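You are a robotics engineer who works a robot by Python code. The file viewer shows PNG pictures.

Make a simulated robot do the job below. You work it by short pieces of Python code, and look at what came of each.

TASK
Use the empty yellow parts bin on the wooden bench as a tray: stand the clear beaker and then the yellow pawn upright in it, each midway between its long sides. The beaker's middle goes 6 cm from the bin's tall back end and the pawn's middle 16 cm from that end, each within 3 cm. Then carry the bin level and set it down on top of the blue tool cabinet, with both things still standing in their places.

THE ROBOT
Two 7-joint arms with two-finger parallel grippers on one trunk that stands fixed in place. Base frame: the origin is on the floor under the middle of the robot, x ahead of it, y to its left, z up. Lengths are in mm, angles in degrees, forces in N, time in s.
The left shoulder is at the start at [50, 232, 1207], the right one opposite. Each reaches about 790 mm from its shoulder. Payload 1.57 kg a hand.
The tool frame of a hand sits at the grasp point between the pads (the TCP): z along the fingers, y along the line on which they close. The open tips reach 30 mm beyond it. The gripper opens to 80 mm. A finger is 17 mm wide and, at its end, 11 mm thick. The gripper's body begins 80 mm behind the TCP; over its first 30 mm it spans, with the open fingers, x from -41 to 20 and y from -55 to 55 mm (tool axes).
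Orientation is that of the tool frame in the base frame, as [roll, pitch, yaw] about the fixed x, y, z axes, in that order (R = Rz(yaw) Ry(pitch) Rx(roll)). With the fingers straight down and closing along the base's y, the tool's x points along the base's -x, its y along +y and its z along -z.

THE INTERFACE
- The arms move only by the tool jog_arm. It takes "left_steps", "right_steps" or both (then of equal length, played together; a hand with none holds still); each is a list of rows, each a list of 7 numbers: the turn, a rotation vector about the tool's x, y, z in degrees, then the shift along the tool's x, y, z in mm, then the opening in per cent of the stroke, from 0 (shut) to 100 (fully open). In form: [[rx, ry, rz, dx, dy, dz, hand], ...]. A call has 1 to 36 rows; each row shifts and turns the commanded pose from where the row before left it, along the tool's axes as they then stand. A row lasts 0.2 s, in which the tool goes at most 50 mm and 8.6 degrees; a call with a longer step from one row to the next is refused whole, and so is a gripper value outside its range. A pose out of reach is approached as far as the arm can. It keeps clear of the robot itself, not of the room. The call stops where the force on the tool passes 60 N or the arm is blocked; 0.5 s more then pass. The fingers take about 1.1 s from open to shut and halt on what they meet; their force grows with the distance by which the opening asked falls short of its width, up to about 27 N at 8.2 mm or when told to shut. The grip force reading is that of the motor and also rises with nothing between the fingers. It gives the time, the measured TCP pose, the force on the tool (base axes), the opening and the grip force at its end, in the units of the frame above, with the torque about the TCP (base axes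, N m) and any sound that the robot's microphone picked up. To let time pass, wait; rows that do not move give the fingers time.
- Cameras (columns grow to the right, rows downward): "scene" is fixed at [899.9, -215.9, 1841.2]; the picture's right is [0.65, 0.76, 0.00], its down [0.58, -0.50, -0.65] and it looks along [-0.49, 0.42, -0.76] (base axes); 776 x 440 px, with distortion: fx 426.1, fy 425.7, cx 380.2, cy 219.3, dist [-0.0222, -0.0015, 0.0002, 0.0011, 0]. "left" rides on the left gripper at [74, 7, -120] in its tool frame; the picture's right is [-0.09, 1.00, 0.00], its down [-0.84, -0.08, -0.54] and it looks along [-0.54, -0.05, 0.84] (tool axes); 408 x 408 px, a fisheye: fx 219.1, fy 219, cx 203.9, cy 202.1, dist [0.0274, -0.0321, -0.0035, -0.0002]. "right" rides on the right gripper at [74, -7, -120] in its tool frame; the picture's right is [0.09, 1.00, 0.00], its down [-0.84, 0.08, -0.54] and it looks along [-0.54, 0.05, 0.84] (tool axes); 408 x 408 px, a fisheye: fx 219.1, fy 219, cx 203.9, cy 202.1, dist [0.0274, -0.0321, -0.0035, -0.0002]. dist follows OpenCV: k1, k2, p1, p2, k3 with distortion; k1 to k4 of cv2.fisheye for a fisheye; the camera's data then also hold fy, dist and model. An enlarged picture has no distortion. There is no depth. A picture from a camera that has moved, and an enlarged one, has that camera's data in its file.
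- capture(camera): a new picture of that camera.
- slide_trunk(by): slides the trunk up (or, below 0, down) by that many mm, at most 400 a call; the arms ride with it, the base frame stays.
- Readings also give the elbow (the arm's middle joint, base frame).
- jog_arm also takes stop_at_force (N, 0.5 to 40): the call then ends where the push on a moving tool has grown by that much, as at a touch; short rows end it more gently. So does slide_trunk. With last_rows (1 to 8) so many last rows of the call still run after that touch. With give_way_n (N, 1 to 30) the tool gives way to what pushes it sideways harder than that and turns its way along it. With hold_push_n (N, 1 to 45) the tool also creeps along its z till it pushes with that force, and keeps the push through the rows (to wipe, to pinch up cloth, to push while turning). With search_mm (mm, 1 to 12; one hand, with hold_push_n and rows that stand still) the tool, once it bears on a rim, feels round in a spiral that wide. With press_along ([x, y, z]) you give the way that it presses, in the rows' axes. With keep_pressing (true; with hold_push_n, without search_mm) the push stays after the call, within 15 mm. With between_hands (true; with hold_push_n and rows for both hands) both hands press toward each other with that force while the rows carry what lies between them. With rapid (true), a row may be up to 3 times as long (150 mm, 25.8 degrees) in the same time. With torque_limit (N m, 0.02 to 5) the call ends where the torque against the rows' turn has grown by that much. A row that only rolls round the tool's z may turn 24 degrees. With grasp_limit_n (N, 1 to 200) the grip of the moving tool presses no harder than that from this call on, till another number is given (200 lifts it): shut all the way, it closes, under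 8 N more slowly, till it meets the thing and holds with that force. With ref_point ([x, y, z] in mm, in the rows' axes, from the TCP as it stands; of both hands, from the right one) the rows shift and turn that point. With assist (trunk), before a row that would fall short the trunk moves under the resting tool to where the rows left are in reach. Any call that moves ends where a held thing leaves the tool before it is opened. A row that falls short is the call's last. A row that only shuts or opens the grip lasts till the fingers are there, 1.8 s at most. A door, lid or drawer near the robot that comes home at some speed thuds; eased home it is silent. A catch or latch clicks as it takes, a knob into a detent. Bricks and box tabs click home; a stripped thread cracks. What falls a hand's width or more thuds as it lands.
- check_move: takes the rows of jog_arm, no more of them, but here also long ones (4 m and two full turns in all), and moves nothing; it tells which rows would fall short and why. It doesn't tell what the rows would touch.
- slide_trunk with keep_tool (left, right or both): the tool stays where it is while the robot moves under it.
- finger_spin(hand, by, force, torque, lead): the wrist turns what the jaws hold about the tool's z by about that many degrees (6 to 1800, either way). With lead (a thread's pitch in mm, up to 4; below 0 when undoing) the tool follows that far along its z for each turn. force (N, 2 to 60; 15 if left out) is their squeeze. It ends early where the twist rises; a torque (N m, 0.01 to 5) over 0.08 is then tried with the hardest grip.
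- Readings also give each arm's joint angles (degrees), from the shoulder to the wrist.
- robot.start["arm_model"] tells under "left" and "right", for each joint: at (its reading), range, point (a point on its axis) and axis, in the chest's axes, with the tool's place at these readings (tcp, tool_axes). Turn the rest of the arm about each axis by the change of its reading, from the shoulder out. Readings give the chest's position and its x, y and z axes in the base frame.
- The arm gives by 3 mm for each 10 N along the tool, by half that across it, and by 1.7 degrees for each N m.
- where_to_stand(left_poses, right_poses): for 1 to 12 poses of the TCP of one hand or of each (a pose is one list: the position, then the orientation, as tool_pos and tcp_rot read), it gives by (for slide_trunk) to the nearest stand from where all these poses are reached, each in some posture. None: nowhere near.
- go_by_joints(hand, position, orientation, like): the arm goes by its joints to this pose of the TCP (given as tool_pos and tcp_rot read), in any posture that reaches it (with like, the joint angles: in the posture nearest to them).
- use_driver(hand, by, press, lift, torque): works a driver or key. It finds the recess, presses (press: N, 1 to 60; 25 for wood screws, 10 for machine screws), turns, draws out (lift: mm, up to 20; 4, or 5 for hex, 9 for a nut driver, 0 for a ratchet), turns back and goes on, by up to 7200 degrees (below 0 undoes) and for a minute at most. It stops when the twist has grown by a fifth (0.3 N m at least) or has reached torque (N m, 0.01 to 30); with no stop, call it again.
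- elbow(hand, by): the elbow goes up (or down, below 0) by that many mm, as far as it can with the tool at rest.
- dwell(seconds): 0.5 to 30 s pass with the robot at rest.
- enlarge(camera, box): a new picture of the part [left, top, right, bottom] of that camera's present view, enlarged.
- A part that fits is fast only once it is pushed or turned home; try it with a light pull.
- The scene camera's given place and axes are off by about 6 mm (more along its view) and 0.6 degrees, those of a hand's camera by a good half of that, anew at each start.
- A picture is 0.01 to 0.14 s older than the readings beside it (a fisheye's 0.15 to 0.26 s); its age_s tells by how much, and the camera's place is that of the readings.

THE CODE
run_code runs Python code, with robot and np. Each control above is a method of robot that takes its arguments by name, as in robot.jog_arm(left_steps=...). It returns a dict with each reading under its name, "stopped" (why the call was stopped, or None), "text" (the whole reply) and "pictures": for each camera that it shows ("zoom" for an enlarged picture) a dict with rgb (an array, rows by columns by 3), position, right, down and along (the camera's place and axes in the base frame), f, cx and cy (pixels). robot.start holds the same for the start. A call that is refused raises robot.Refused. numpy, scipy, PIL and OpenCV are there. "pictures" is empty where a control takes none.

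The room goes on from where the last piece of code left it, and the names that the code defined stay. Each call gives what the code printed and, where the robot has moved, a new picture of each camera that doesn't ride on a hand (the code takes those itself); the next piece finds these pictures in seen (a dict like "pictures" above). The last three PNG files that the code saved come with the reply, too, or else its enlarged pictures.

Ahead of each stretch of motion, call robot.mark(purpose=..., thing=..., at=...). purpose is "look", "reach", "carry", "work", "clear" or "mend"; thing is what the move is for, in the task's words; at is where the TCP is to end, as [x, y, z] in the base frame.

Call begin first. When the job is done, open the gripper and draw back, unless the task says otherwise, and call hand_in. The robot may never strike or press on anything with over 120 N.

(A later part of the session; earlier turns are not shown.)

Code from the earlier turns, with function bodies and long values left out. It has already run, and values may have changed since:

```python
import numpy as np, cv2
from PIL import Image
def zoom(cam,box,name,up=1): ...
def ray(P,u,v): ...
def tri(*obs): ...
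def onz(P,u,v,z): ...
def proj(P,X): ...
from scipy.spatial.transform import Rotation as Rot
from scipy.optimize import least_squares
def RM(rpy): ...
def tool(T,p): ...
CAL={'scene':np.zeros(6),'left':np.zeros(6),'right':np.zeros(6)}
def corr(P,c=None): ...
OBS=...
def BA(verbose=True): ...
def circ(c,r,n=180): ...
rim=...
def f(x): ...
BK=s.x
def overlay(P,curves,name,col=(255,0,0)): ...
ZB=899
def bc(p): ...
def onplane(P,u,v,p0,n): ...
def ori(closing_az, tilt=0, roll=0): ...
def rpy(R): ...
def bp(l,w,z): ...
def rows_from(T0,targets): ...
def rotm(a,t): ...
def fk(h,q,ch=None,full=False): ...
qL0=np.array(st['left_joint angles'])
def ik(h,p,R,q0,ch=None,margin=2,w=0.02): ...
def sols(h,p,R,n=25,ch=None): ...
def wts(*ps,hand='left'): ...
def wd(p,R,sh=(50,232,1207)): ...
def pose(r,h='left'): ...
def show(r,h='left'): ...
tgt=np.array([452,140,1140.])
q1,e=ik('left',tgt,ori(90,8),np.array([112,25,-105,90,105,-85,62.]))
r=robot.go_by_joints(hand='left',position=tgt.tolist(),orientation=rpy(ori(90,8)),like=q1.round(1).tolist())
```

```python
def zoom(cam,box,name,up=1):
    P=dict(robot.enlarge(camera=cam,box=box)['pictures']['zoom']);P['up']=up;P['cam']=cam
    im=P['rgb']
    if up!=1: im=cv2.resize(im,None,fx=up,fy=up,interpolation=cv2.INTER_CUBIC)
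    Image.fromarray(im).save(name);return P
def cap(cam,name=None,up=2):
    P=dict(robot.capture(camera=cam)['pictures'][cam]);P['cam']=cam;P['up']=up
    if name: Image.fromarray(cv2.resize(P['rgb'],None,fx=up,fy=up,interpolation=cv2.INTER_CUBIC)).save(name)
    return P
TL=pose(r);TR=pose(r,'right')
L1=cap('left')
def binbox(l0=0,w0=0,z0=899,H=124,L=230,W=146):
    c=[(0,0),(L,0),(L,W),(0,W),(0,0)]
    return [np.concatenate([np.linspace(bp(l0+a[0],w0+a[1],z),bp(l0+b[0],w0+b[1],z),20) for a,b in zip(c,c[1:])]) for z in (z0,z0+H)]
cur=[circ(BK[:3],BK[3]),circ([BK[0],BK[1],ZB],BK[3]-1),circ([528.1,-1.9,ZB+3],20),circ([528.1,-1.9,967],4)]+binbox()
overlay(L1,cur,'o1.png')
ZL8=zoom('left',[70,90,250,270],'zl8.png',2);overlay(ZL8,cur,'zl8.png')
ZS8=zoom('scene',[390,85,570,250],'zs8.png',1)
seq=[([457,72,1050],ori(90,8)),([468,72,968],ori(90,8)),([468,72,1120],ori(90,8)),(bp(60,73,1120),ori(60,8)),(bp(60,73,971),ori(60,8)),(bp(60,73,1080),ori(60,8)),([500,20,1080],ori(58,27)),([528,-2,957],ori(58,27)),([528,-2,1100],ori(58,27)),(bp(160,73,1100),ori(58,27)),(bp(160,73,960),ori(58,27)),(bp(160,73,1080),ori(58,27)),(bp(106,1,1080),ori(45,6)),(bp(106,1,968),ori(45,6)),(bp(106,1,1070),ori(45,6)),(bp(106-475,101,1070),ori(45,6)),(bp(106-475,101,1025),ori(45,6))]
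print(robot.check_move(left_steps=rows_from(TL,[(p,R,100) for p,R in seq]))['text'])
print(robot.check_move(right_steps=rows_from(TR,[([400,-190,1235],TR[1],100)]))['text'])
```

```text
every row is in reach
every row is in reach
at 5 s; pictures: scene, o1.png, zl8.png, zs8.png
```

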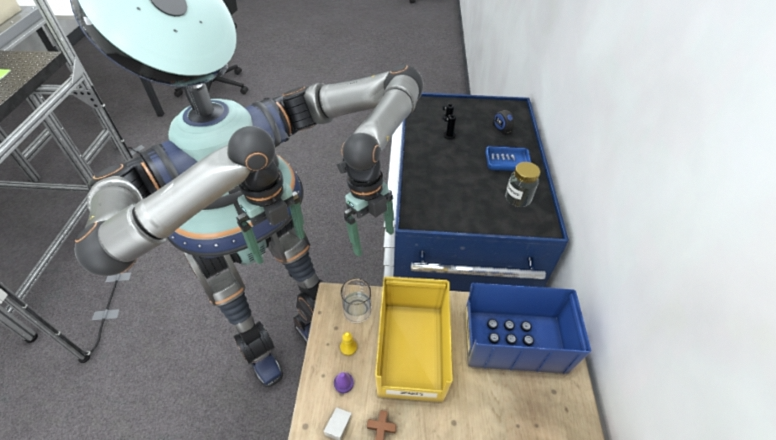

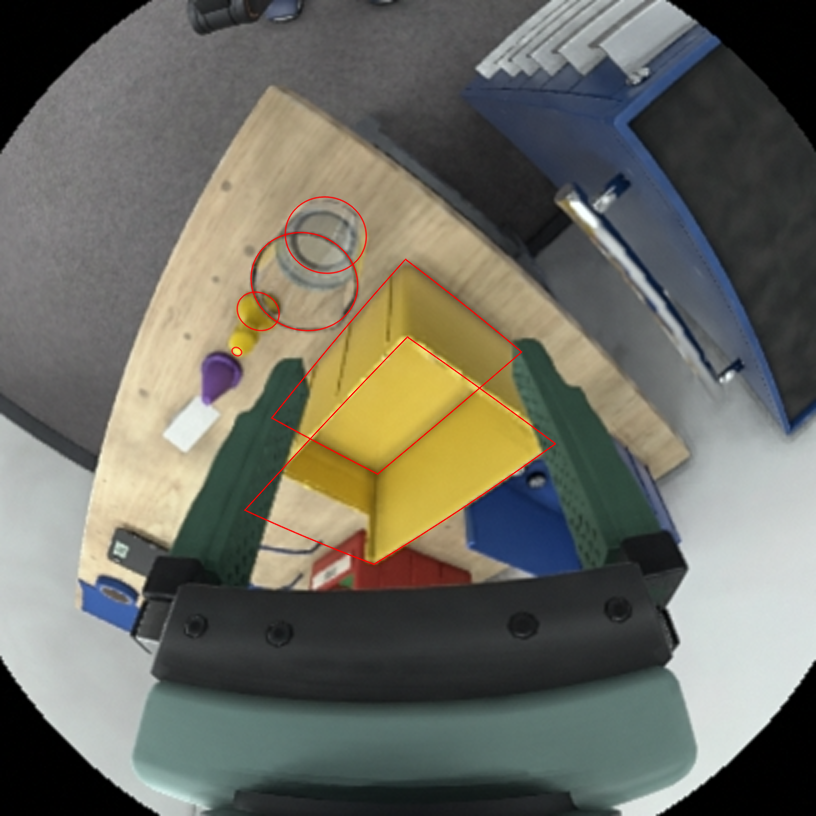

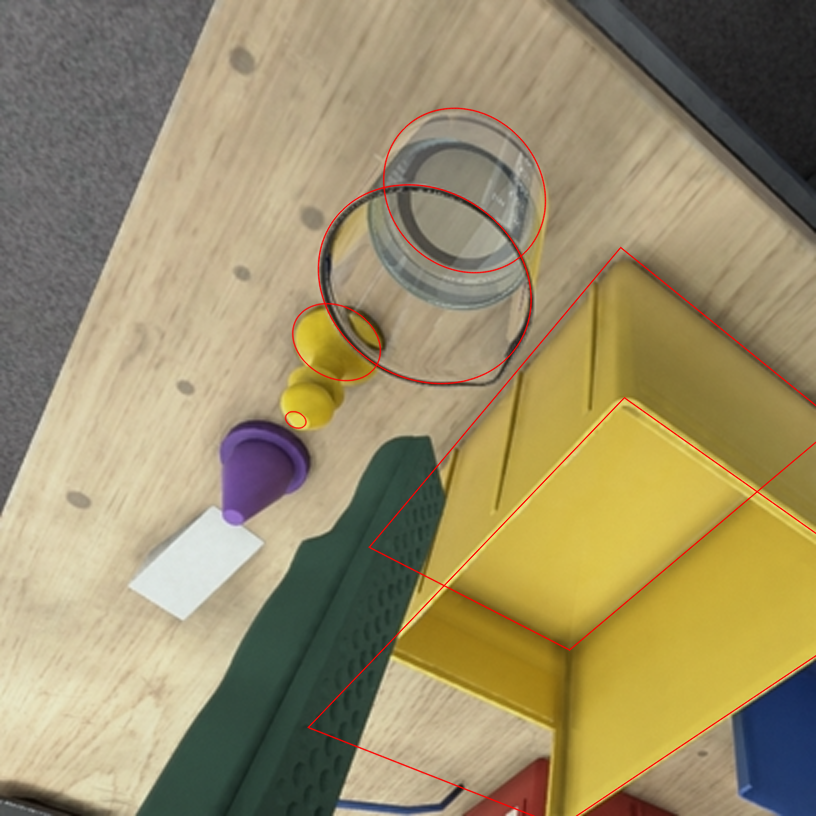

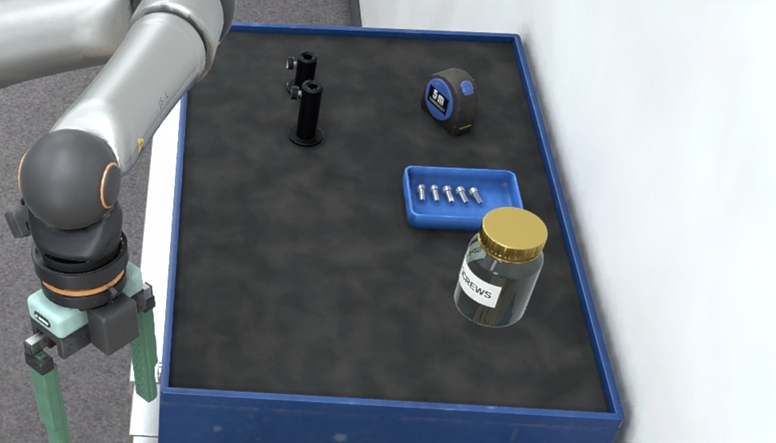

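```python
OBS['k1'].append((ZL8,241,60));OBS['k2'].append((ZL8,312,217));OBS['k3'].append((ZL8,241,273));OBS['k4'].append((ZL8,185,387))
OBS['pawn'].append((ZL8,296,421));OBS['purple'].append((ZL8,233,517))
X,C=BA();CAL.update(C)
rim.append((ZL8,[(324,270),(337,225),(370,196),(412,187),(460,198),(502,228),(526,270),(530,310),(345,335),(385,368),(420,381)]))
s=least_squares(f,BK);print(s.x,f(s.x).round(1));BK=s.x
from scipy.interpolate import PchipInterpolator, CubicSpline
from scipy.ndimage import gaussian_filter1d
def path(T0,wps,h0,n,smooth=15,ease=1.0):
    """wps: (pos,R,opening). Corners rounded by `smooth` mm, eased in time. Returns n absolute targets."""
    P=[T0[0]]+[np.array(w[0],float) for w in wps];Rs=[T0[1]]+[w[1] for w in wps];H=[h0]+[w[2] for w in wps]
    rv=[Rot.from_matrix(R@Rs[0].T).as_rotvec() for R in Rs]
    V=np.array([np.r_[p,v,h] for p,v,h in zip(P,rv,H)])
    d=np.r_[0,np.cumsum([max(np.hypot(np.linalg.norm(V[i+1,:3]-V[i,:3]),150*np.linalg.norm(V[i+1,3:6]-V[i,3:6])),1e-3) for i in range(len(V)-1)])]
    m=max(int(d[-1]),20);s=np.linspace(0,d[-1],m+1)
    D=np.stack([np.interp(s,d,V[:,k]) for k in range(7)],1)
    if smooth>0:
        pad=min(m,int(4*smooth))
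        E=np.concatenate([2*D[0]-D[pad:0:-1],D,2*D[-1]-D[-2:-pad-2:-1]])
        D=gaussian_filter1d(E,smooth*m/d[-1],axis=0,mode='nearest')[pad:-pad];D[-1]=V[-1]
    t=np.arange(1,n+1)/n;u=ease*(0.5-0.5*np.cos(np.pi*t))+(1-ease)*t
    G=np.stack([np.interp(u*d[-1],s,D[:,k]) for k in range(7)],1)
    return [(g[:3],Rot.from_rotvec(g[3:6]).as_matrix()@Rs[0],float(np.clip(g[6],0,100))) for g in G]
def maxstep(rows): a=np.array(rows);return np.linalg.norm(a[:,3:6],axis=1).max().round(1),np.linalg.norm(a[:,:3],axis=1).max().round(1)
Rb=ori(90,8);GB=np.array([BK[0],BK[1],968.])
hov=GB-Rb[:,2]*70
tl=path(TL,[([455,BK[1]+3,1090],Rb,100),(hov,Rb,100)],100,8,smooth=12)
tr=path(TR,[([400,-190,1235],TR[1],100)],100,6)+[(np.array([400,-190,1235.]),TR[1],100)]*2
rl=rows_from(TL,tl);rr=rows_from(TR,tr);print(maxstep(rl),maxstep(rr));print(np.array([t[0] for t in tl]).round())
print(robot.check_move(left_steps=rl,right_steps=rr)['text'])
```

```text
cost 30.95687927335689 hw 8.05163481700325
scene [-4.15  0.03 -9.84  0.55 -0.09 -0.26]
left [-3.15 -4.87 -1.03  0.05  0.21 -0.33]
right [ 0.76 -0.22  1.78 -0.4   0.28 -0.04]
k1 [410.5  -1.  900.3] [[-0.2, -0.3], [-0.3, -0.1], [0.5, 0.5], [-0.2, -0.5]]
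k2 [471.    5.5 899.7] [[0.5, 0.0], [0.1, 0.0], [-0.5, -0.1], [0.2, 0.2]]
k3 [491.8 -34.3 900. ] [[0.3, 0.1], [0.0, 0.2], [-0.2, -0.2]]
k4 [545.7 -85.8 900.1] [[0.3, -0.4], [-0.0, 0.2], [0.7, 0.2], [-1.5, -0.3]]
pawn [528.9  -1.4 968.1] [[-0.2, -0.0], [-0.2, 0.1], [-0.2, -0.1], [0.5, 0.0]]
purple [589.1 -60.8 951.6] [[0.3, 0.3], [0.7, 0.1], [0.4, -0.1], [-1.6, 0.1]]
bBN [ 496.4  135.6 1024.2] [[-0.6, 0.2], [-0.3, 0.0], [0.6, -0.2]]
bBF [ 599.3  239.3 1023.8] [[-1.3, 1.6], [0.9, 0.4], [-0.0, -0.0]]
bFN [ 659.8  -25.1 1023.8] [[1.2, 0.3], [0.4, -0.7], [-0.6, 0.3]]
bnotch [ 666.4  -19.9 1023.9] [[-1.0, -0.0], [0.2, 0.1], [0.2, 0.2]]
cN [376.3 278.5 967.1] [[-0.6, 1.9], [-1.3, -0.7], [1.6, 1.4]]
cF [695.2 604.2 967.6] [[-0.3, -0.4], [1.7, 0.4], [-2.4, -1.4]]
jar [ 507.3  639.1 1068.1] [[-0.5, 1.0], [0.3, 0.1]]
tray [313.9 737.6 973.2] [[5.7, -1.7], [-0.9, -1.0]]
tray2 [397.8 822.3 972.9] [[-2.4, 0.8], [0.5, 0.7]]
f0  [1.3, -0.3]
f1  [-0.5, 0.4]
f2  [-0.1, -0.1]
f3  [-0.2, -0.2]
f4  [-0.2, -0.2]
f5  [-0.1, 0.1]
f6  [1.0, -1.1]
f7  [-1.7, 0.6]
f8  [0.0, -0.4]
[468.48206968  72.76920002 993.8708699   34.4285988 ] [-0.7  0.1  0.1  0.6  0.6 -0.5  0.8  0.6 -0.4 -0.6 -0.   0.3  0.5  0.3
  0.2 -0.4 -0.6 -0.6 -0.8 -0.4 -0.2  0.2 -0.1 -0.1 -0.   0.2  0.6  0.6
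  1.   1.2  0.6 -0.9 -0.5 -0.   0.2  0.2  0.1 -0.3 -0.6 -0.3 -0.6 -0.6]
(np.float64(25.5), np.float64(0.1)) (np.float64(34.9), np.float64(0.0))
[[ 453.  136. 1137.]
 [ 453.  124. 1128.]
 [ 454.  107. 1115.]
 [ 455.   88. 1098.]
 [ 456.   76. 1078.]
 [ 457.   74. 1057.]
 [ 458.   73. 1042.]
 [ 459.   73. 1037.]]
every row is in reach
at 5 s; pictures: scene
```

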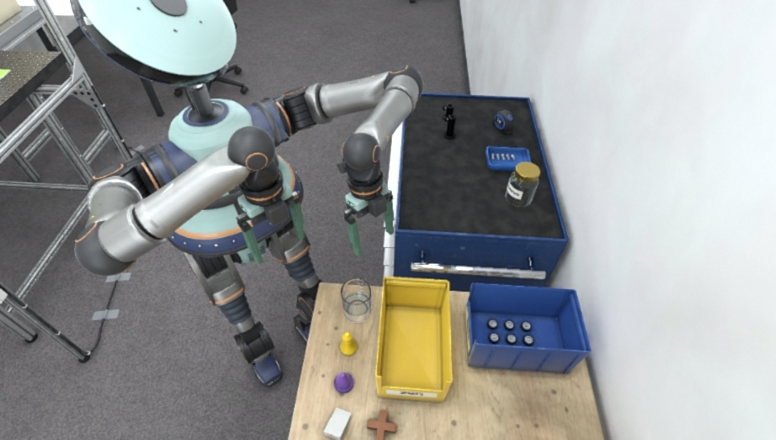

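```python
robot.mark(purpose='reach',thing='clear beaker',at=GB.round().tolist())
r=robot.jog_arm(left_steps=rl,right_steps=rr);show(r);show(r,'right')
TL=pose(r);TR=pose(r,'right');ZB=900
O=np.array([496.4,135.6,900.])
cur=[circ(BK[:3],BK[3]),circ([BK[0],BK[1],ZB],BK[3]-1),circ([528.9,-1.4,ZB+3],20),circ([528.9,-1.4,968],4)]+binbox(z0=900)
ZL9=zoom('left',[104,80,304,280],'zl9.png',2)
overlay(ZL9,cur+[np.array([tool(TL,(8,y,30)),tool(TL,(8,y,100))]) for y in(-40,40)],'zl9.png')
```

```text
{'stopped': None, 'time_s': 7.3, 'left_tool_pos': [457.4, 72.7, 1038.0], 'left_tcp_rot': [179.9, 7.9, 179.9], 'left_contact_force': [0.2, -0.5, -0.1], 'left_moment': [0.01, 0.02, 0.03], 'left_opening': 79.9, 'left_finger_force': 0.0, 'left_joint angles': [106.4, 23.8, -103.2, 97.3, 96.5, -79.5, 71.9], 'left_elbow': [319.5, 335.1, 1279.4], "left joints allow a turn about the tool's z of": [240.0, -100.0], 'chest position': [0.5, -0.2, 1206.7]}
{'stopped': None, 'time_s': 7.3, 'right_tool_pos': [399.9, -188.1, 1235.8], 'right_tcp_rot': [179.9, 0.0, 180.0], 'right_contact_force': [-1.1, 0.3, 0.0], 'right_moment': [-0.04, -0.06, -0.04], 'right_opening': 80.1, 'right_finger_force': 0.1, 'right_joint angles': [129.5, 39.9, -97.1, 93.8, -58.1, 106.0, -123.4], 'right_elbow': [241.2, -407.1, 1355.9], "right joints allow a turn about the tool's z of": [320.0, -50.0], 'chest position': [0.5, -0.2, 1206.7]}
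at 7 s; pictures: scene, zl9.png
```

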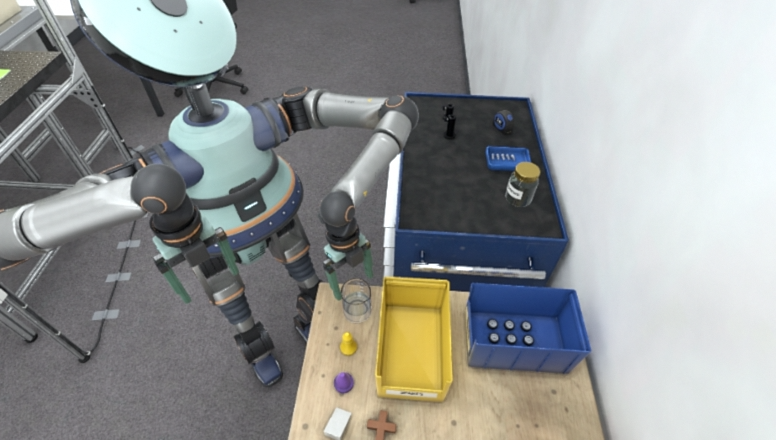

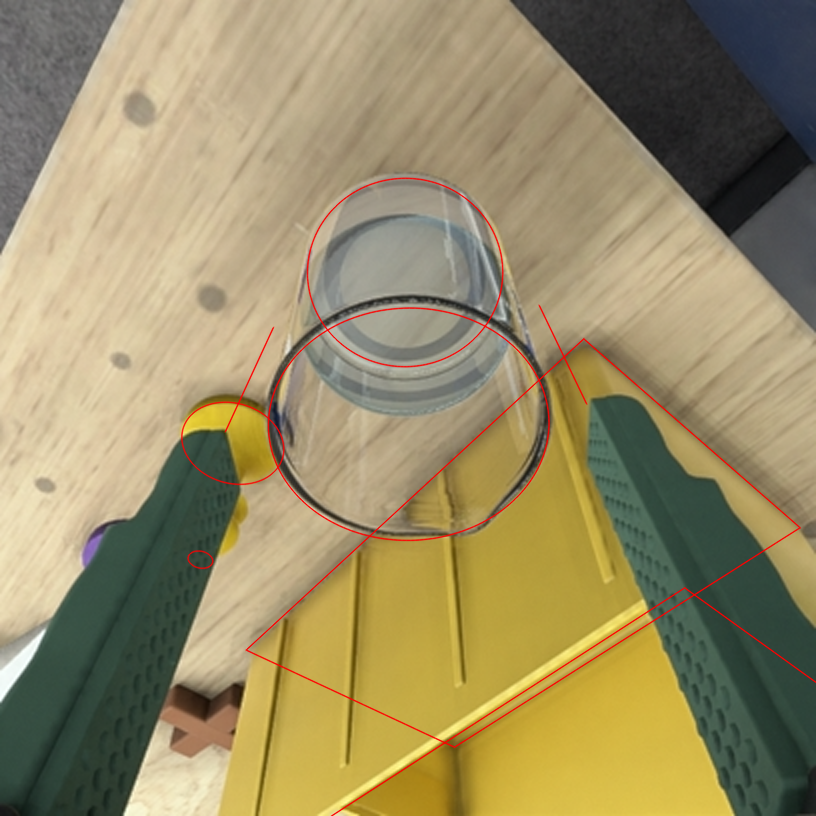

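```python
OBS['k1'].append((ZL9,139,108));OBS['k2'].append((ZL9,212,298));OBS['k3'].append((ZL9,121,360));OBS['k4'].append((ZL9,45,485))
X,C=BA(False);CAL.update(C);print({k:v.round(2) for k,v in C.items()});print({k:X[k].round(1) for k in ('k1','k2','pawn','bBN','bBF','bFN')})
rim.append((ZL9,[(272,415),(287,362),(330,320),(410,299),(480,317),(528,360),(547,415),(535,470),(290,475),(335,517),(400,534)]))
s=least_squares(f,BK);print(s.x,f(s.x).round(1));BK=s.x
rim_all=rim;rim=rim_all[-1:];g=lambda x:f(np.r_[x[:2],BK[2],x[2]]);s2=least_squares(g,[468,72,35]);print('close view only',s2.x);rim=rim_all
GB=np.array([(BK[0]+s2.x[0])/2,s2.x[1],968.]);print(GB)
assert abs(GB[1]-72.7)<1.5 and abs(GB[0]-467.5)<3
robot.mark(purpose='reach',thing='clear beaker',at=GB.round().tolist())
r=robot.jog_arm(left_steps=rows_from(TL,path(TL,[(GB,Rb,100)],100,6)));show(r)
assert r['stopped'] is None and np.linalg.norm(r['left_contact_force'])<3
r=robot.jog_arm(left_steps=[[0,0,0,0,0,0,0]],grasp_limit_n=16);show(r)
TL=pose(r)
L2=cap('left','l2.png')
```

```text
{'scene': array([ -3.1 ,   1.29, -10.01,   0.63,  -0.17,  -0.18]), 'left': array([-2.9 , -3.72, -0.6 ,  0.39,  0.17, -0.31]), 'right': array([ 0.72,  0.56,  1.94, -0.13,  0.29, -0.04])}
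{'k1': array([409.1,  -1.1, 899.5]), 'k2': array([469.7,   5.3, 898.7]), 'pawn': array([528. ,  -1.3, 967.2]), 'bBN': array([ 495.8,  135.7, 1023.1]), 'bBF': array([ 598.7,  239.4, 1022.5]), 'bFN': array([ 659.1,  -25. , 1022.4])}
[467.62975502  72.8797855  993.23134057  34.33463354] [-0.5  0.3  0.3  0.8  0.7 -0.4  0.9  0.8 -0.2 -0.4  0.2  0.5  0.6  0.5
  0.3 -0.3 -0.5 -0.6 -0.8 -0.4 -0.   0.5  0.1 -0.1 -0.1  0.   0.5  0.6
  1.2  1.4  0.7 -0.9 -0.8 -0.5 -0.4 -0.3 -0.2 -0.4 -0.4  0.1 -0.   0.1
 -1.  -0.2  0.4  0.7  0.2 -0.3 -0.2  0.4 -1.4 -0.8 -0.8]
close view only [467.09405292  73.32850099  33.99828137]
[467.36190397  73.32850099 968.        ]
{'stopped': None, 'time_s': 9.0, 'left_tool_pos': [468.0, 72.8, 968.0], 'left_tcp_rot': [-179.8, 8.2, -180.0], 'left_contact_force': [-0.4, -0.1, -0.6], 'left_moment': [-0.02, -0.03, -0.02], 'left_opening': 79.9, 'left_finger_force': 0.0, 'left_joint angles': [99.8, 22.2, -108.4, 95.1, 89.9, -72.0, 72.7], 'left_elbow': [324.6, 325.0, 1248.0], "left joints allow a turn about the tool's z of": [240.0, -100.0], 'chest position': [0.5, -0.2, 1206.4]}
{'stopped': None, 'time_s': 9.7, 'left_tool_pos': [468.0, 73.1, 967.9], 'left_tcp_rot': [-179.8, 8.2, -180.0], 'left_contact_force': [0.6, 1.2, -0.6], 'left_mean force': [0.25, 0.18, 0.11], 'left_moment': [0.01, -0.01, 0.0], 'left_opening': 70.1, 'left_finger_force': 15.8, 'left_joint angles': [99.8, 22.2, -108.4, 95.2, 89.8, -71.9, 72.7], 'left_elbow': [324.6, 325.0, 1248.0], "left joints allow a turn about the tool's z of": [240.0, -100.0], 'chest position': [0.5, -0.2, 1206.4]}
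at 10 s; pictures: scene, l2.png
```

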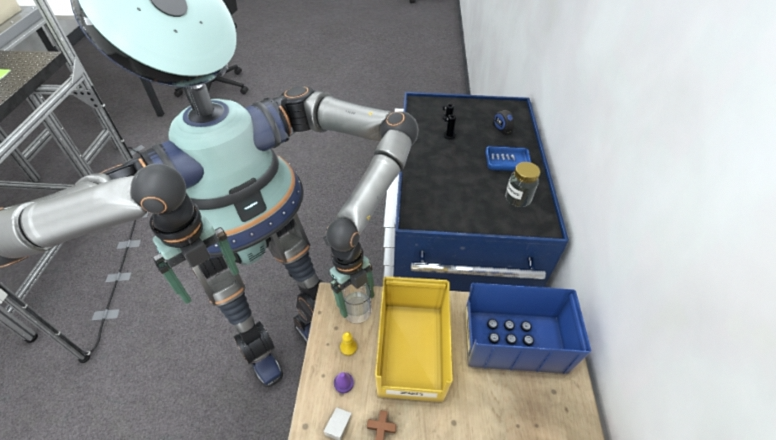

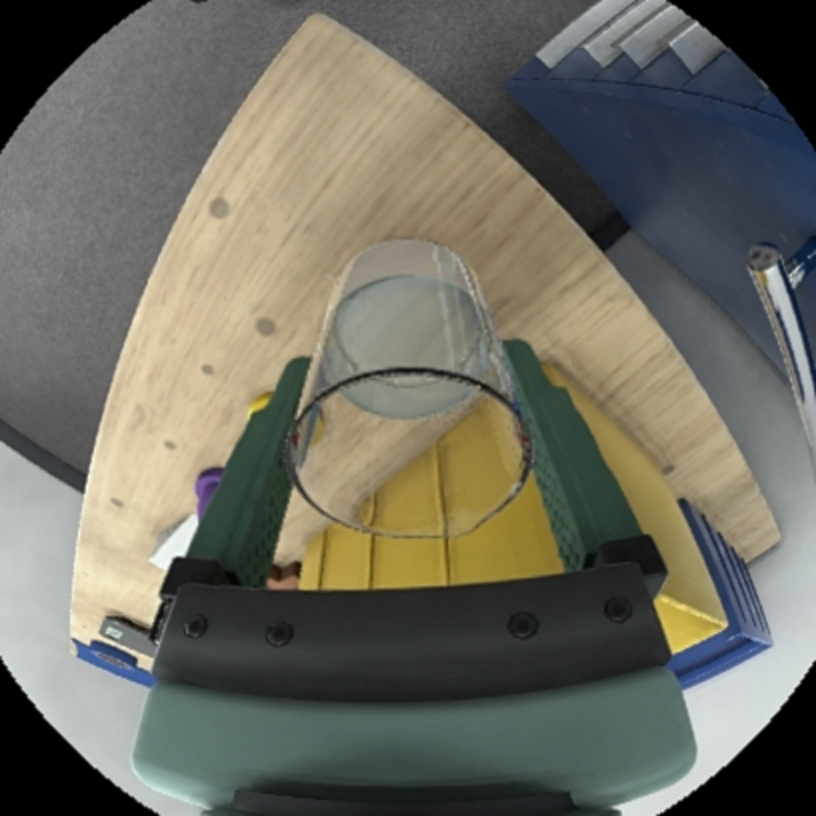

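```python
O=np.array([495.7,135.7,899.5])
Rp=ori(58,8.2);PB=bp(61,73,971)
robot.mark(purpose='carry',thing='clear beaker',at=PB.round().tolist())
tl=path(TL,[([468,73,1125],ori(88,8.2),0),(bp(61,73,1125),Rp,0),(bp(61,73,984),Rp,0)],0,26,smooth=20)
rl=rows_from(TL,tl);print(maxstep(rl));print(np.array([bc(t[0]) for t in tl]).round().T)
c=robot.check_move(left_steps=rl)['text'];print(c)
assert 'every row' in c
r=robot.jog_arm(left_steps=rl);show(r);TL=pose(r);print(bc(TL[0]))
L3=cap('left','l3.png')
ZS9=zoom('scene',[360,260,480,410],'zs9.png',1)
```

```text
(np.float64(24.3), np.float64(5.1))
[[ 25.  25.  25.  25.  25.  25.  25.  25.  25.  26.  29.  35.  41.  47.
   53.  58.  60.  61.  61.  61.  61.  61.  61.  61.  61.  61.]
 [-64. -64. -64. -64. -64. -64. -64. -64. -64. -60. -47. -26.  -2.  21.
   44.  63.  71.  73.  73.  73.  73.  73.  73.  73.  73.  73.]
 [ 70.  75.  83.  95. 109. 126. 146. 168. 191. 212. 224. 225. 226. 226.
  225. 221. 206. 184. 162. 142. 125. 111. 100.  91.  86.  84.]]
every row is in reach
{'stopped': None, 'time_s': 15.1, 'left_tool_pos': [589.9, 143.8, 983.4], 'left_tcp_rot': [-180.0, 8.0, 148.4], 'left_contact_force': [0.2, -0.2, -2.5], 'left_moment': [0.0, 0.02, -0.02], 'left_opening': 70.1, 'left_finger_force': 15.2, 'left_joint angles': [93.3, 21.3, -100.4, 60.6, 96.2, -75.5, 7.2], 'left_elbow': [331.5, 323.0, 1222.2], "left joints allow a turn about the tool's z of": [170.0, -170.0], 'chest position': [0.8, 1.2, 1208.7]}
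[61.  72.2 83.9]
at 15 s; pictures: scene, l3.png, zs9.png
```

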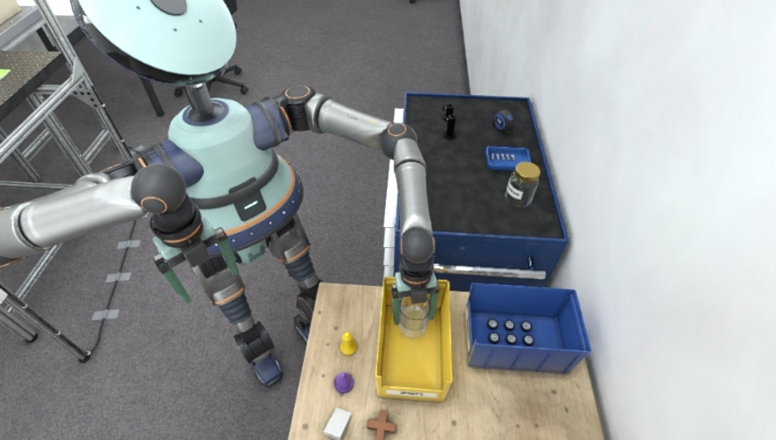

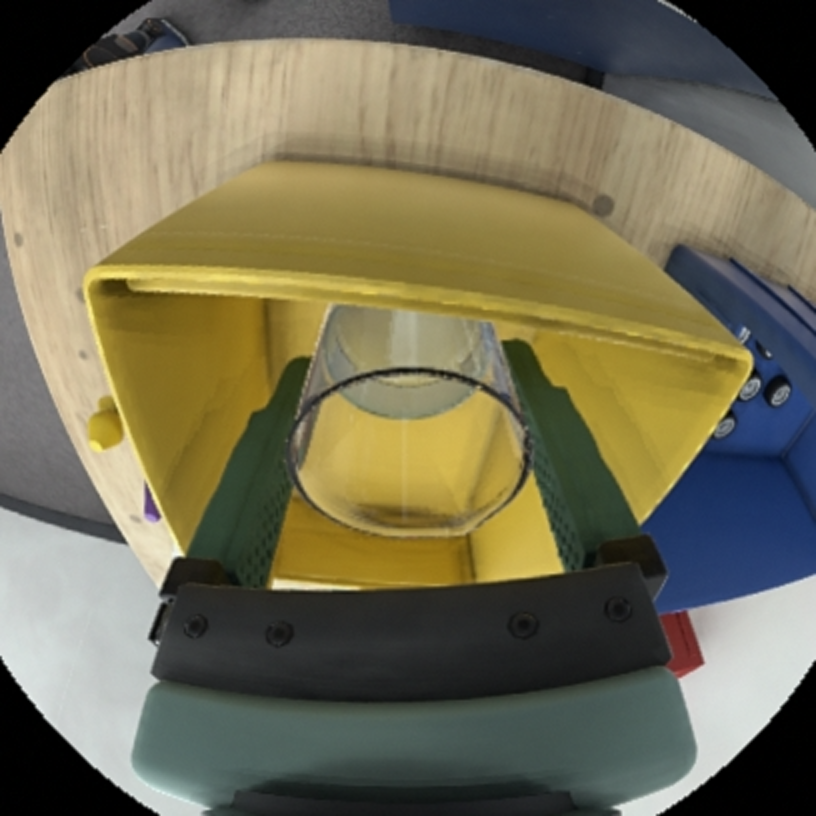

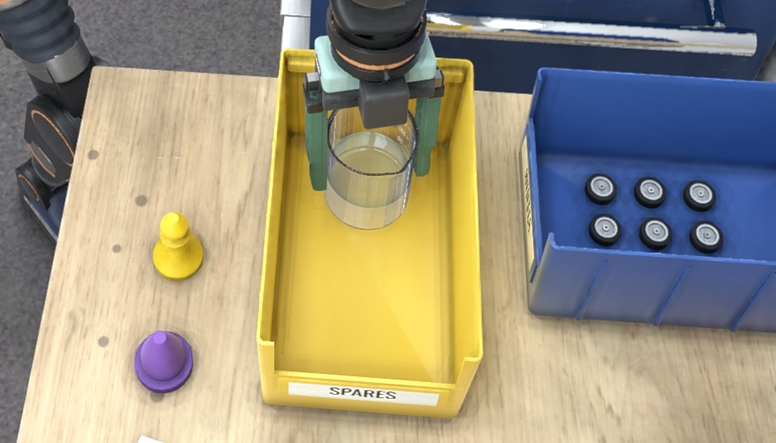

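```python
def down_rows(T,steps,h,extra=np.zeros(3)):
    p=T[0].copy();t=[]
    for i,s in enumerate(steps):
        p=p+[0,0,-s]+extra/len(steps);t.append((p.copy(),T[1],h))
    return rows_from(T,t)
r=robot.jog_arm(left_steps=down_rows(TL,[4,3,2,2,1.5,1.5,1.5,1.5,1.5],0),stop_at_force=2.5);show(r);TL=pose(r);print(bc(TL[0]))
```

```text
{'stopped': "stopped in row 6 (left hand): the force on the tool changed by as much as was asked; the commanded pose now lies on the row's line, as far along as the tool got", 'time_s': 16.9, 'left_tool_pos': [592.4, 144.1, 972.0], 'left_tcp_rot': [-180.0, 8.0, 148.4], 'left_contact_force': [0.0, -0.5, -2.6], 'left_moment': [-0.02, -0.03, 0.02], 'left_opening': 70.1, 'left_finger_force': 15.2, 'left_joint angles': [91.9, 21.0, -100.4, 59.8, 95.5, -74.5, 6.8], 'left_elbow': [333.5, 319.1, 1215.4], "left joints allow a turn about the tool's z of": [170.0, -160.0], 'chest position': [0.8, 1.3, 1208.7]}
[62.6 74.2 72.5]
at 17 s; pictures: scene
```

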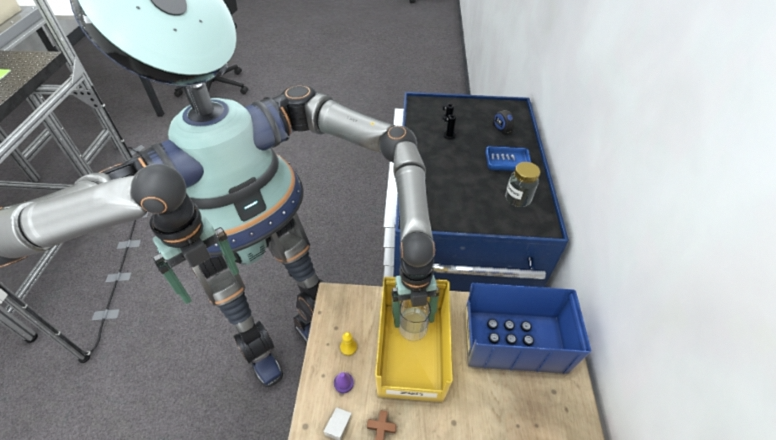

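```python
r=robot.jog_arm(left_steps=down_rows(TL,[1.2,0,0],0));show(r);TL=pose(r);print(bc(TL[0]))
```

```text
{'stopped': None, 'time_s': 17.5, 'left_tool_pos': [590.5, 143.9, 970.8], 'left_tcp_rot': [-180.0, 8.1, 148.4], 'left_contact_force': [-0.4, 0.6, -1.1], 'left_mean force': [0.41, -0.04, -0.44], 'left_moment': [-0.02, 0.0, -0.01], 'left_opening': 70.1, 'left_finger_force': 15.6, 'left_joint angles': [91.9, 21.0, -100.4, 60.0, 95.5, -74.4, 7.0], 'left_elbow': [333.5, 319.1, 1215.4], "left joints allow a turn about the tool's z of": [170.0, -170.0], 'chest position': [0.7, 1.2, 1208.8]}
[61.4 72.7 71.3]
at 18 s; pictures: scene
```

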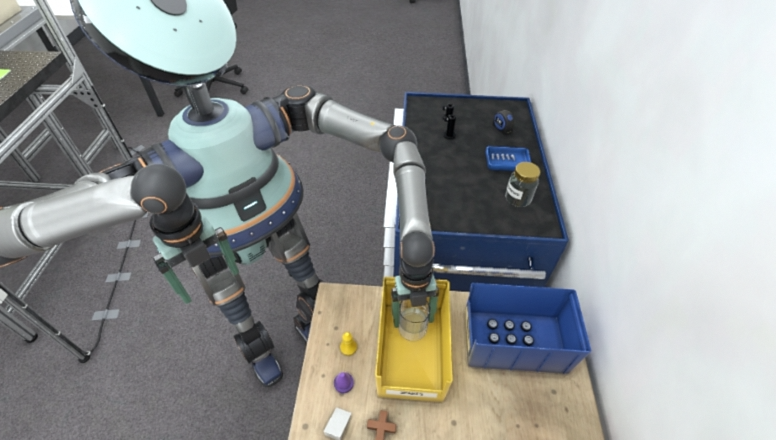

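```python
PW=np.array([528.0,-1.3,899.5])
for az,tilt in ((58,25),(58,22),(58,19),(62,22),(62,19)):
    R=ori(az,tilt);off=np.array([0,0,48.])-12*R[:,2]
    g=PW+off;pl=bp(160,73,902.5)+off
    seq=[(TL[0]+[0,0,100],TL[1]),(g+[0,0,130],R),(g,R),(g+[0,0,140],R),(pl+[0,0,137],R),(pl,R),(pl-R[:,2]*110,R)]
    print(az,tilt,wd(pl,R),wd(pl+[0,0,137],R),bc(pl+R@[80.5,7.6,-130]),robot.check_move(left_steps=rows_from(TL,[(p,Q,50) for p,Q in seq]))['text'])
```

```text
58 25 545.0 548.0 [ 28.7  50.7 145.7] every row is in reach
58 22 554.0 559.0 [ 33.7  51.9 152.5] every row is in reach
58 19 564.0 569.0 [ 39.   53.1 159.1] every row is in reach
62 22 552.0 557.0 [ 35.5  43.1 152.5] every row is in reach
62 19 562.0 568.0 [ 40.7  44.7 159.1] every row is in reach
at 18 s; pictures: scene
```

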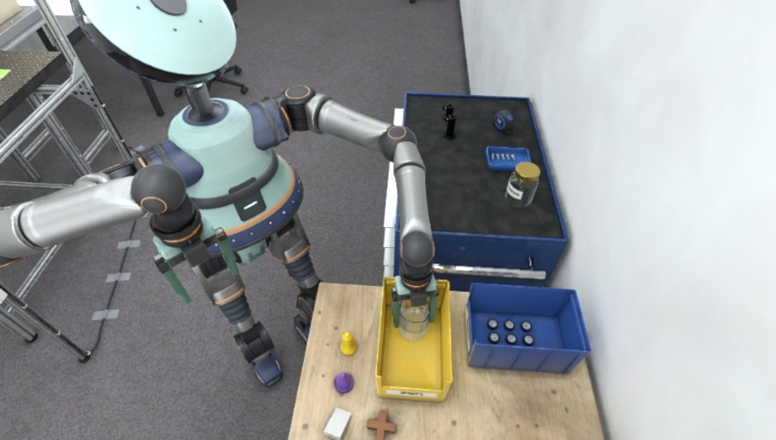

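```python
Rw=ori(58,22);offw=np.array([0,0,48.])-12*Rw[:,2];GP=PW+offw
robot.mark(purpose='clear',thing='clear beaker',at=(TL[0]+[0,0,110]).round().tolist())
r=robot.jog_arm(left_steps=[[0,0,0,0,0,0,100]]);show(r);TL=pose(r)
hov=GP-Rw[:,2]*55
tl=path(TL,[(TL[0]+[0,0,70],TL[1],100),(TL[0]+[0,0,115],ori(58,10),100),(GP-Rw[:,2]*137,Rw,60),(hov,Rw,58)],100,17,smooth=16)
rl=rows_from(TL,tl);print(maxstep(rl));print(np.array([np.r_[bc(t[0]),t[2]] for t in tl]).round().T)
c=robot.check_move(left_steps=rl)['text'];print(c);assert 'every row' in c and r['left_opening']>78
robot.mark(purpose='reach',thing='yellow pawn',at=GP.round().tolist())
r=robot.jog_arm(left_steps=rl);show(r);TL=pose(r)
ZL10=zoom('left',[134,110,274,250],'zl10.png',2)
pc=lambda p:[circ(p+[0,0,3],20),circ(p+[0,0,67.7],4),circ(p+[0,0,43],12),circ(p+[0,0,56],10.6)]
overlay(ZL10,pc(PW)+[np.array([tool(TL,(8,y,30)),tool(TL,(8,y,85))]) for y in np.array([-.5,.5])*r['left_opening']],'zl10.png')
ZS10=zoom('scene',[330,270,470,410],'zs10.png',2)
b=bp(61,73,902.5)
overlay(ZS10,[circ(b,34),circ(b+[0,0,94],34.5)]+binbox(z0=899.5),'zs10.png')
```

```text
{'stopped': None, 'time_s': 18.1, 'left_tool_pos': [590.9, 144.2, 970.3], 'left_tcp_rot': [-179.9, 8.2, 148.2], 'left_contact_force': [0.4, -0.9, -0.5], 'left_mean force': [0.25, -0.05, -0.2], 'left_moment': [-0.01, -0.05, -0.02], 'left_opening': 80.1, 'left_finger_force': 0.1, 'left_joint angles': [91.7, 21.2, -100.4, 60.2, 95.4, -74.2, 6.7], 'left_elbow': [330.1, 322.7, 1213.9], "left joints allow a turn about the tool's z of": [170.0, -170.0], 'chest position': [0.6, 1.2, 1208.7]}
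(np.float64(32.6), np.float64(2.4))
[[ 61.  61.  61.  61.  61.  62.  62.  62.  63.  64.  65.  70.  78.  85.
   91.  94.  95.]
 [ 73.  73.  73.  73.  73.  72.  57.  26.  -7. -39. -68. -83. -84. -82.
  -81. -80. -80.]
 [ 74.  83.  98. 118. 142. 169. 184. 186. 186. 186. 185. 174. 154. 135.
  121. 113. 110.]
 [100. 100. 100. 100. 100. 100.  96.  88.  80.  72.  65.  60.  59.  59.
   58.  58.  58.]]
every row is in reach
{'stopped': None, 'time_s': 22.0, 'left_tool_pos': [505.9, 12.6, 1010.2], 'left_tcp_rot': [179.9, 22.1, 148.1], 'left_contact_force': [-0.3, 1.3, 0.8], 'left_moment': [-0.01, 0.0, -0.04], 'left_opening': 46.8, 'left_finger_force': 0.0, 'left_joint angles': [97.6, 20.2, -100.3, 93.0, 81.5, -65.6, 44.1], 'left_elbow': [330.1, 315.2, 1242.5], "left joints allow a turn about the tool's z of": [210.0, -130.0], 'chest position': [0.5, 0.3, 1207.8]}
at 22 s; pictures: scene, zl10.png, zs10.png
```

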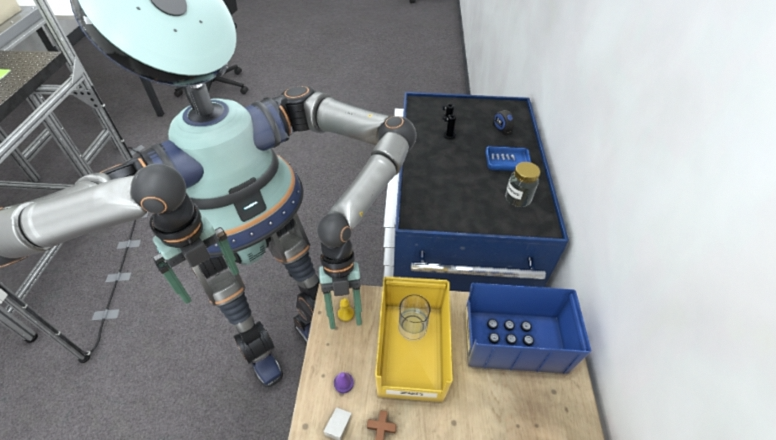

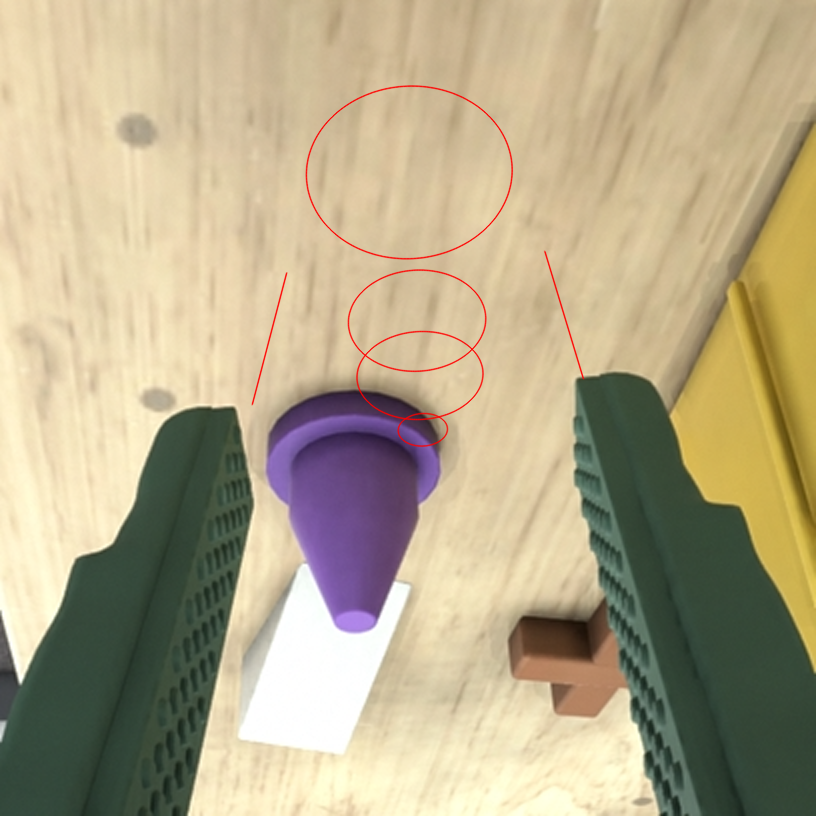

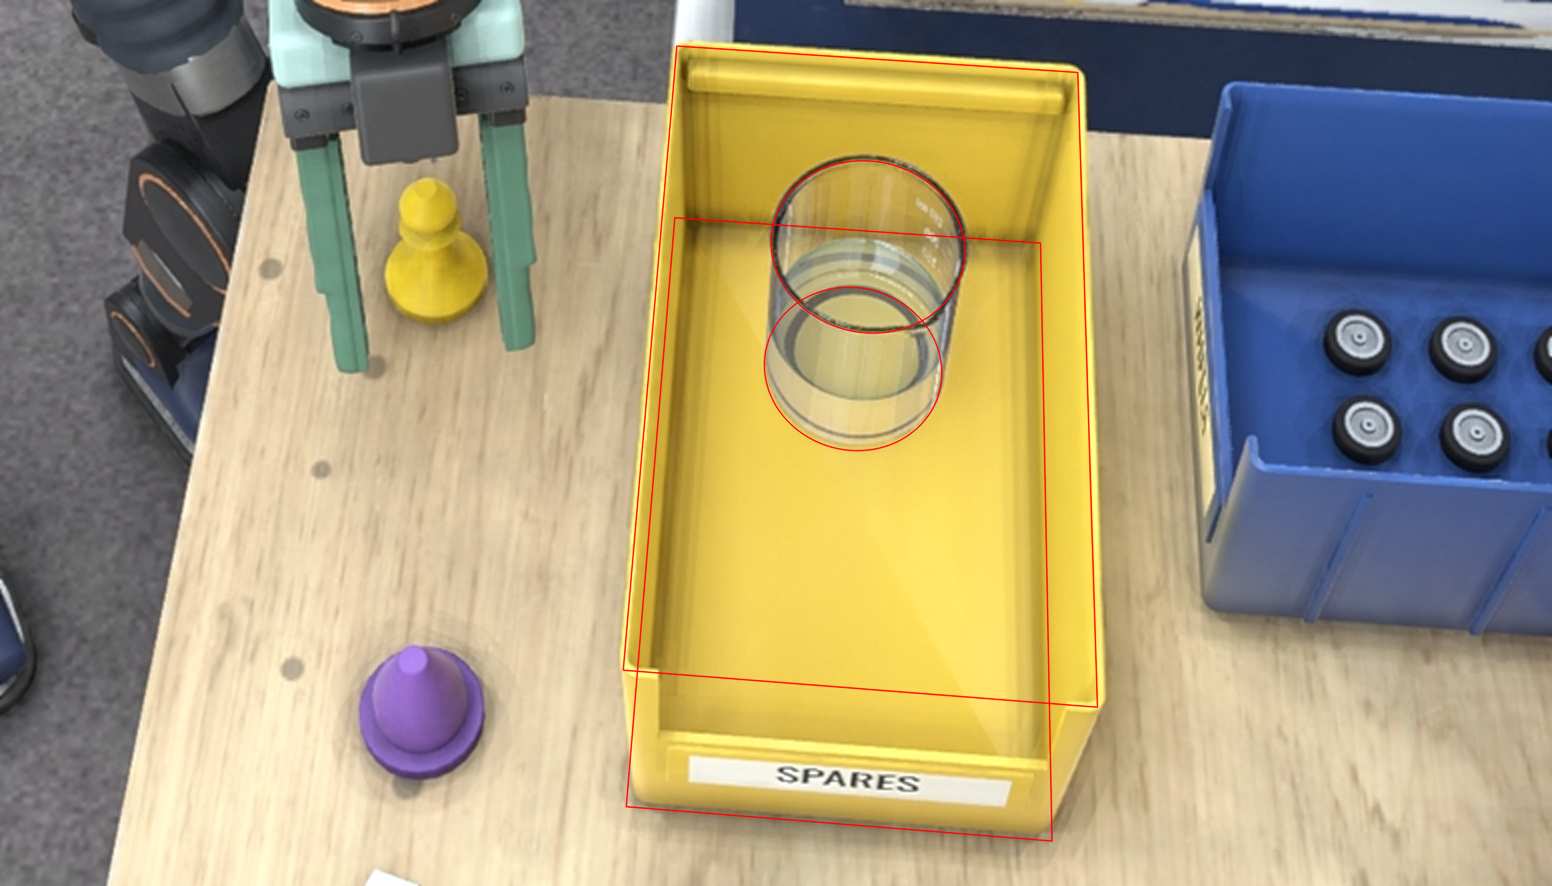

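```python
L4=cap('left','l4.png')
ZS11=zoom('scene',[325,290,370,330],'zs11.png',1)
print(onz(corr(ZS10),427,189,967.2))
pn=onz(corr(ZS10),427,189,967.2)
R1=cap('right');uv=proj(corr(R1),pn-[0,0,30])[0]/2;print(uv)
ZR11=zoom('right',[int(uv[0])-30,int(uv[1])-30,int(uv[0])+30,int(uv[1])+30],'zr11.png',2)
```

```text
[455.5  47.2 967.2]
[308.68094285 155.20129414]
at 22 s; pictures: l4.png, zs11.png, zr11.png
```

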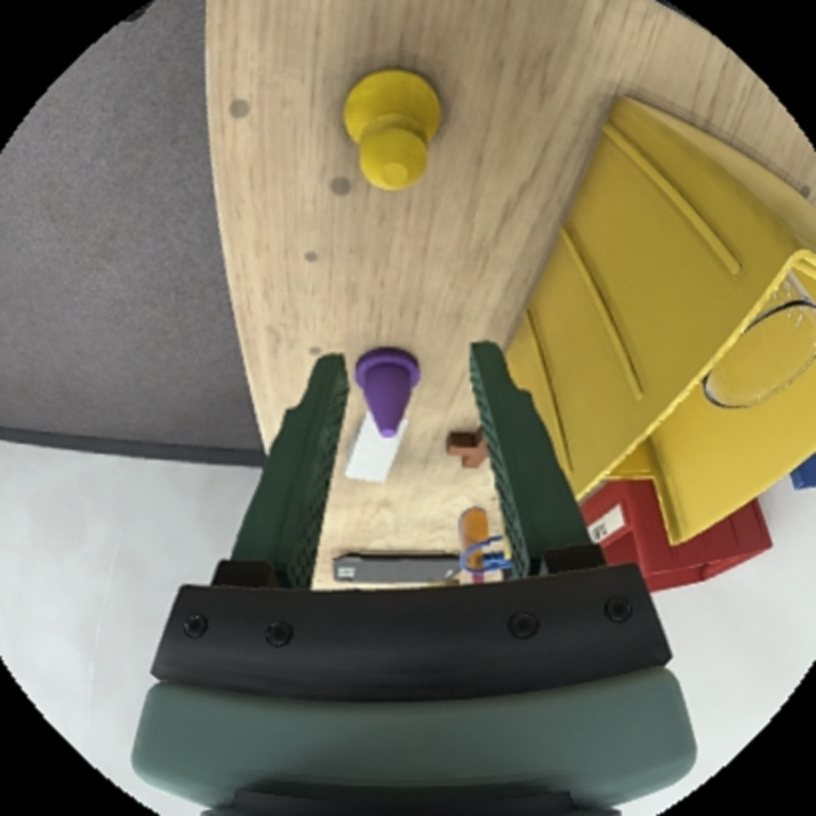

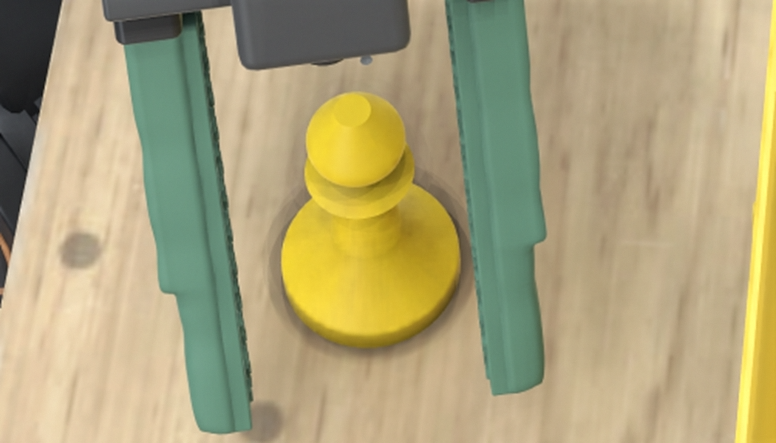

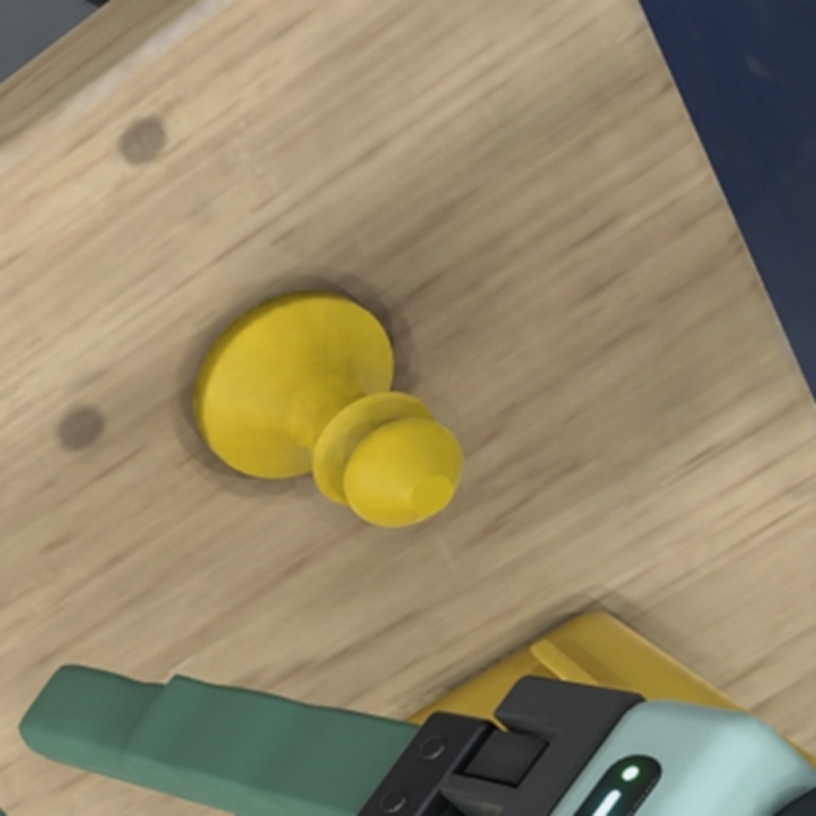

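```python
ZL11=zoom('left',[156,25,236,105],'zl11.png',2)
t=tri((corr(ZS11),351,110),(corr(ZR11),431,494),(corr(L4),395,173));print(t)
PW=np.r_[t[0][:2],899.5];print(bc(PW))
overlay(ZL11,pc(PW),'zl11.png');overlay(ZR11,pc(PW),'zr11.png')
GP=PW+offw;hov=GP-Rw[:,2]*55
print(GP,bc(GP),bc(hov),[bc(GP+Rw@np.array(v)) for v in([-41,55,-80],[20,55,-80],[0,40,0])])
print(robot.check_move(left_steps=rows_from(TL,[(hov,Rw,58),(GP,Rw,58),(GP+[0,0,140],Rw,0)]))['text'])
```

```text
(array([454.9,  46. , 967.6]), [0.9, 0.2, 1.0])
[ 34.4 -92.3   0. ]
[451.0877871   48.382135   958.62620625] [ 30.  -93.3  59.1] [ 10.  -97.9 110.1] [array([ 25.6, -37.9, 148.7]), array([-29.5, -50.6, 125.8]), array([ 21.1, -54.4,  59.1])]
every row is in reach
at 22 s; pictures: scene, zl11.png, zr11.png
```

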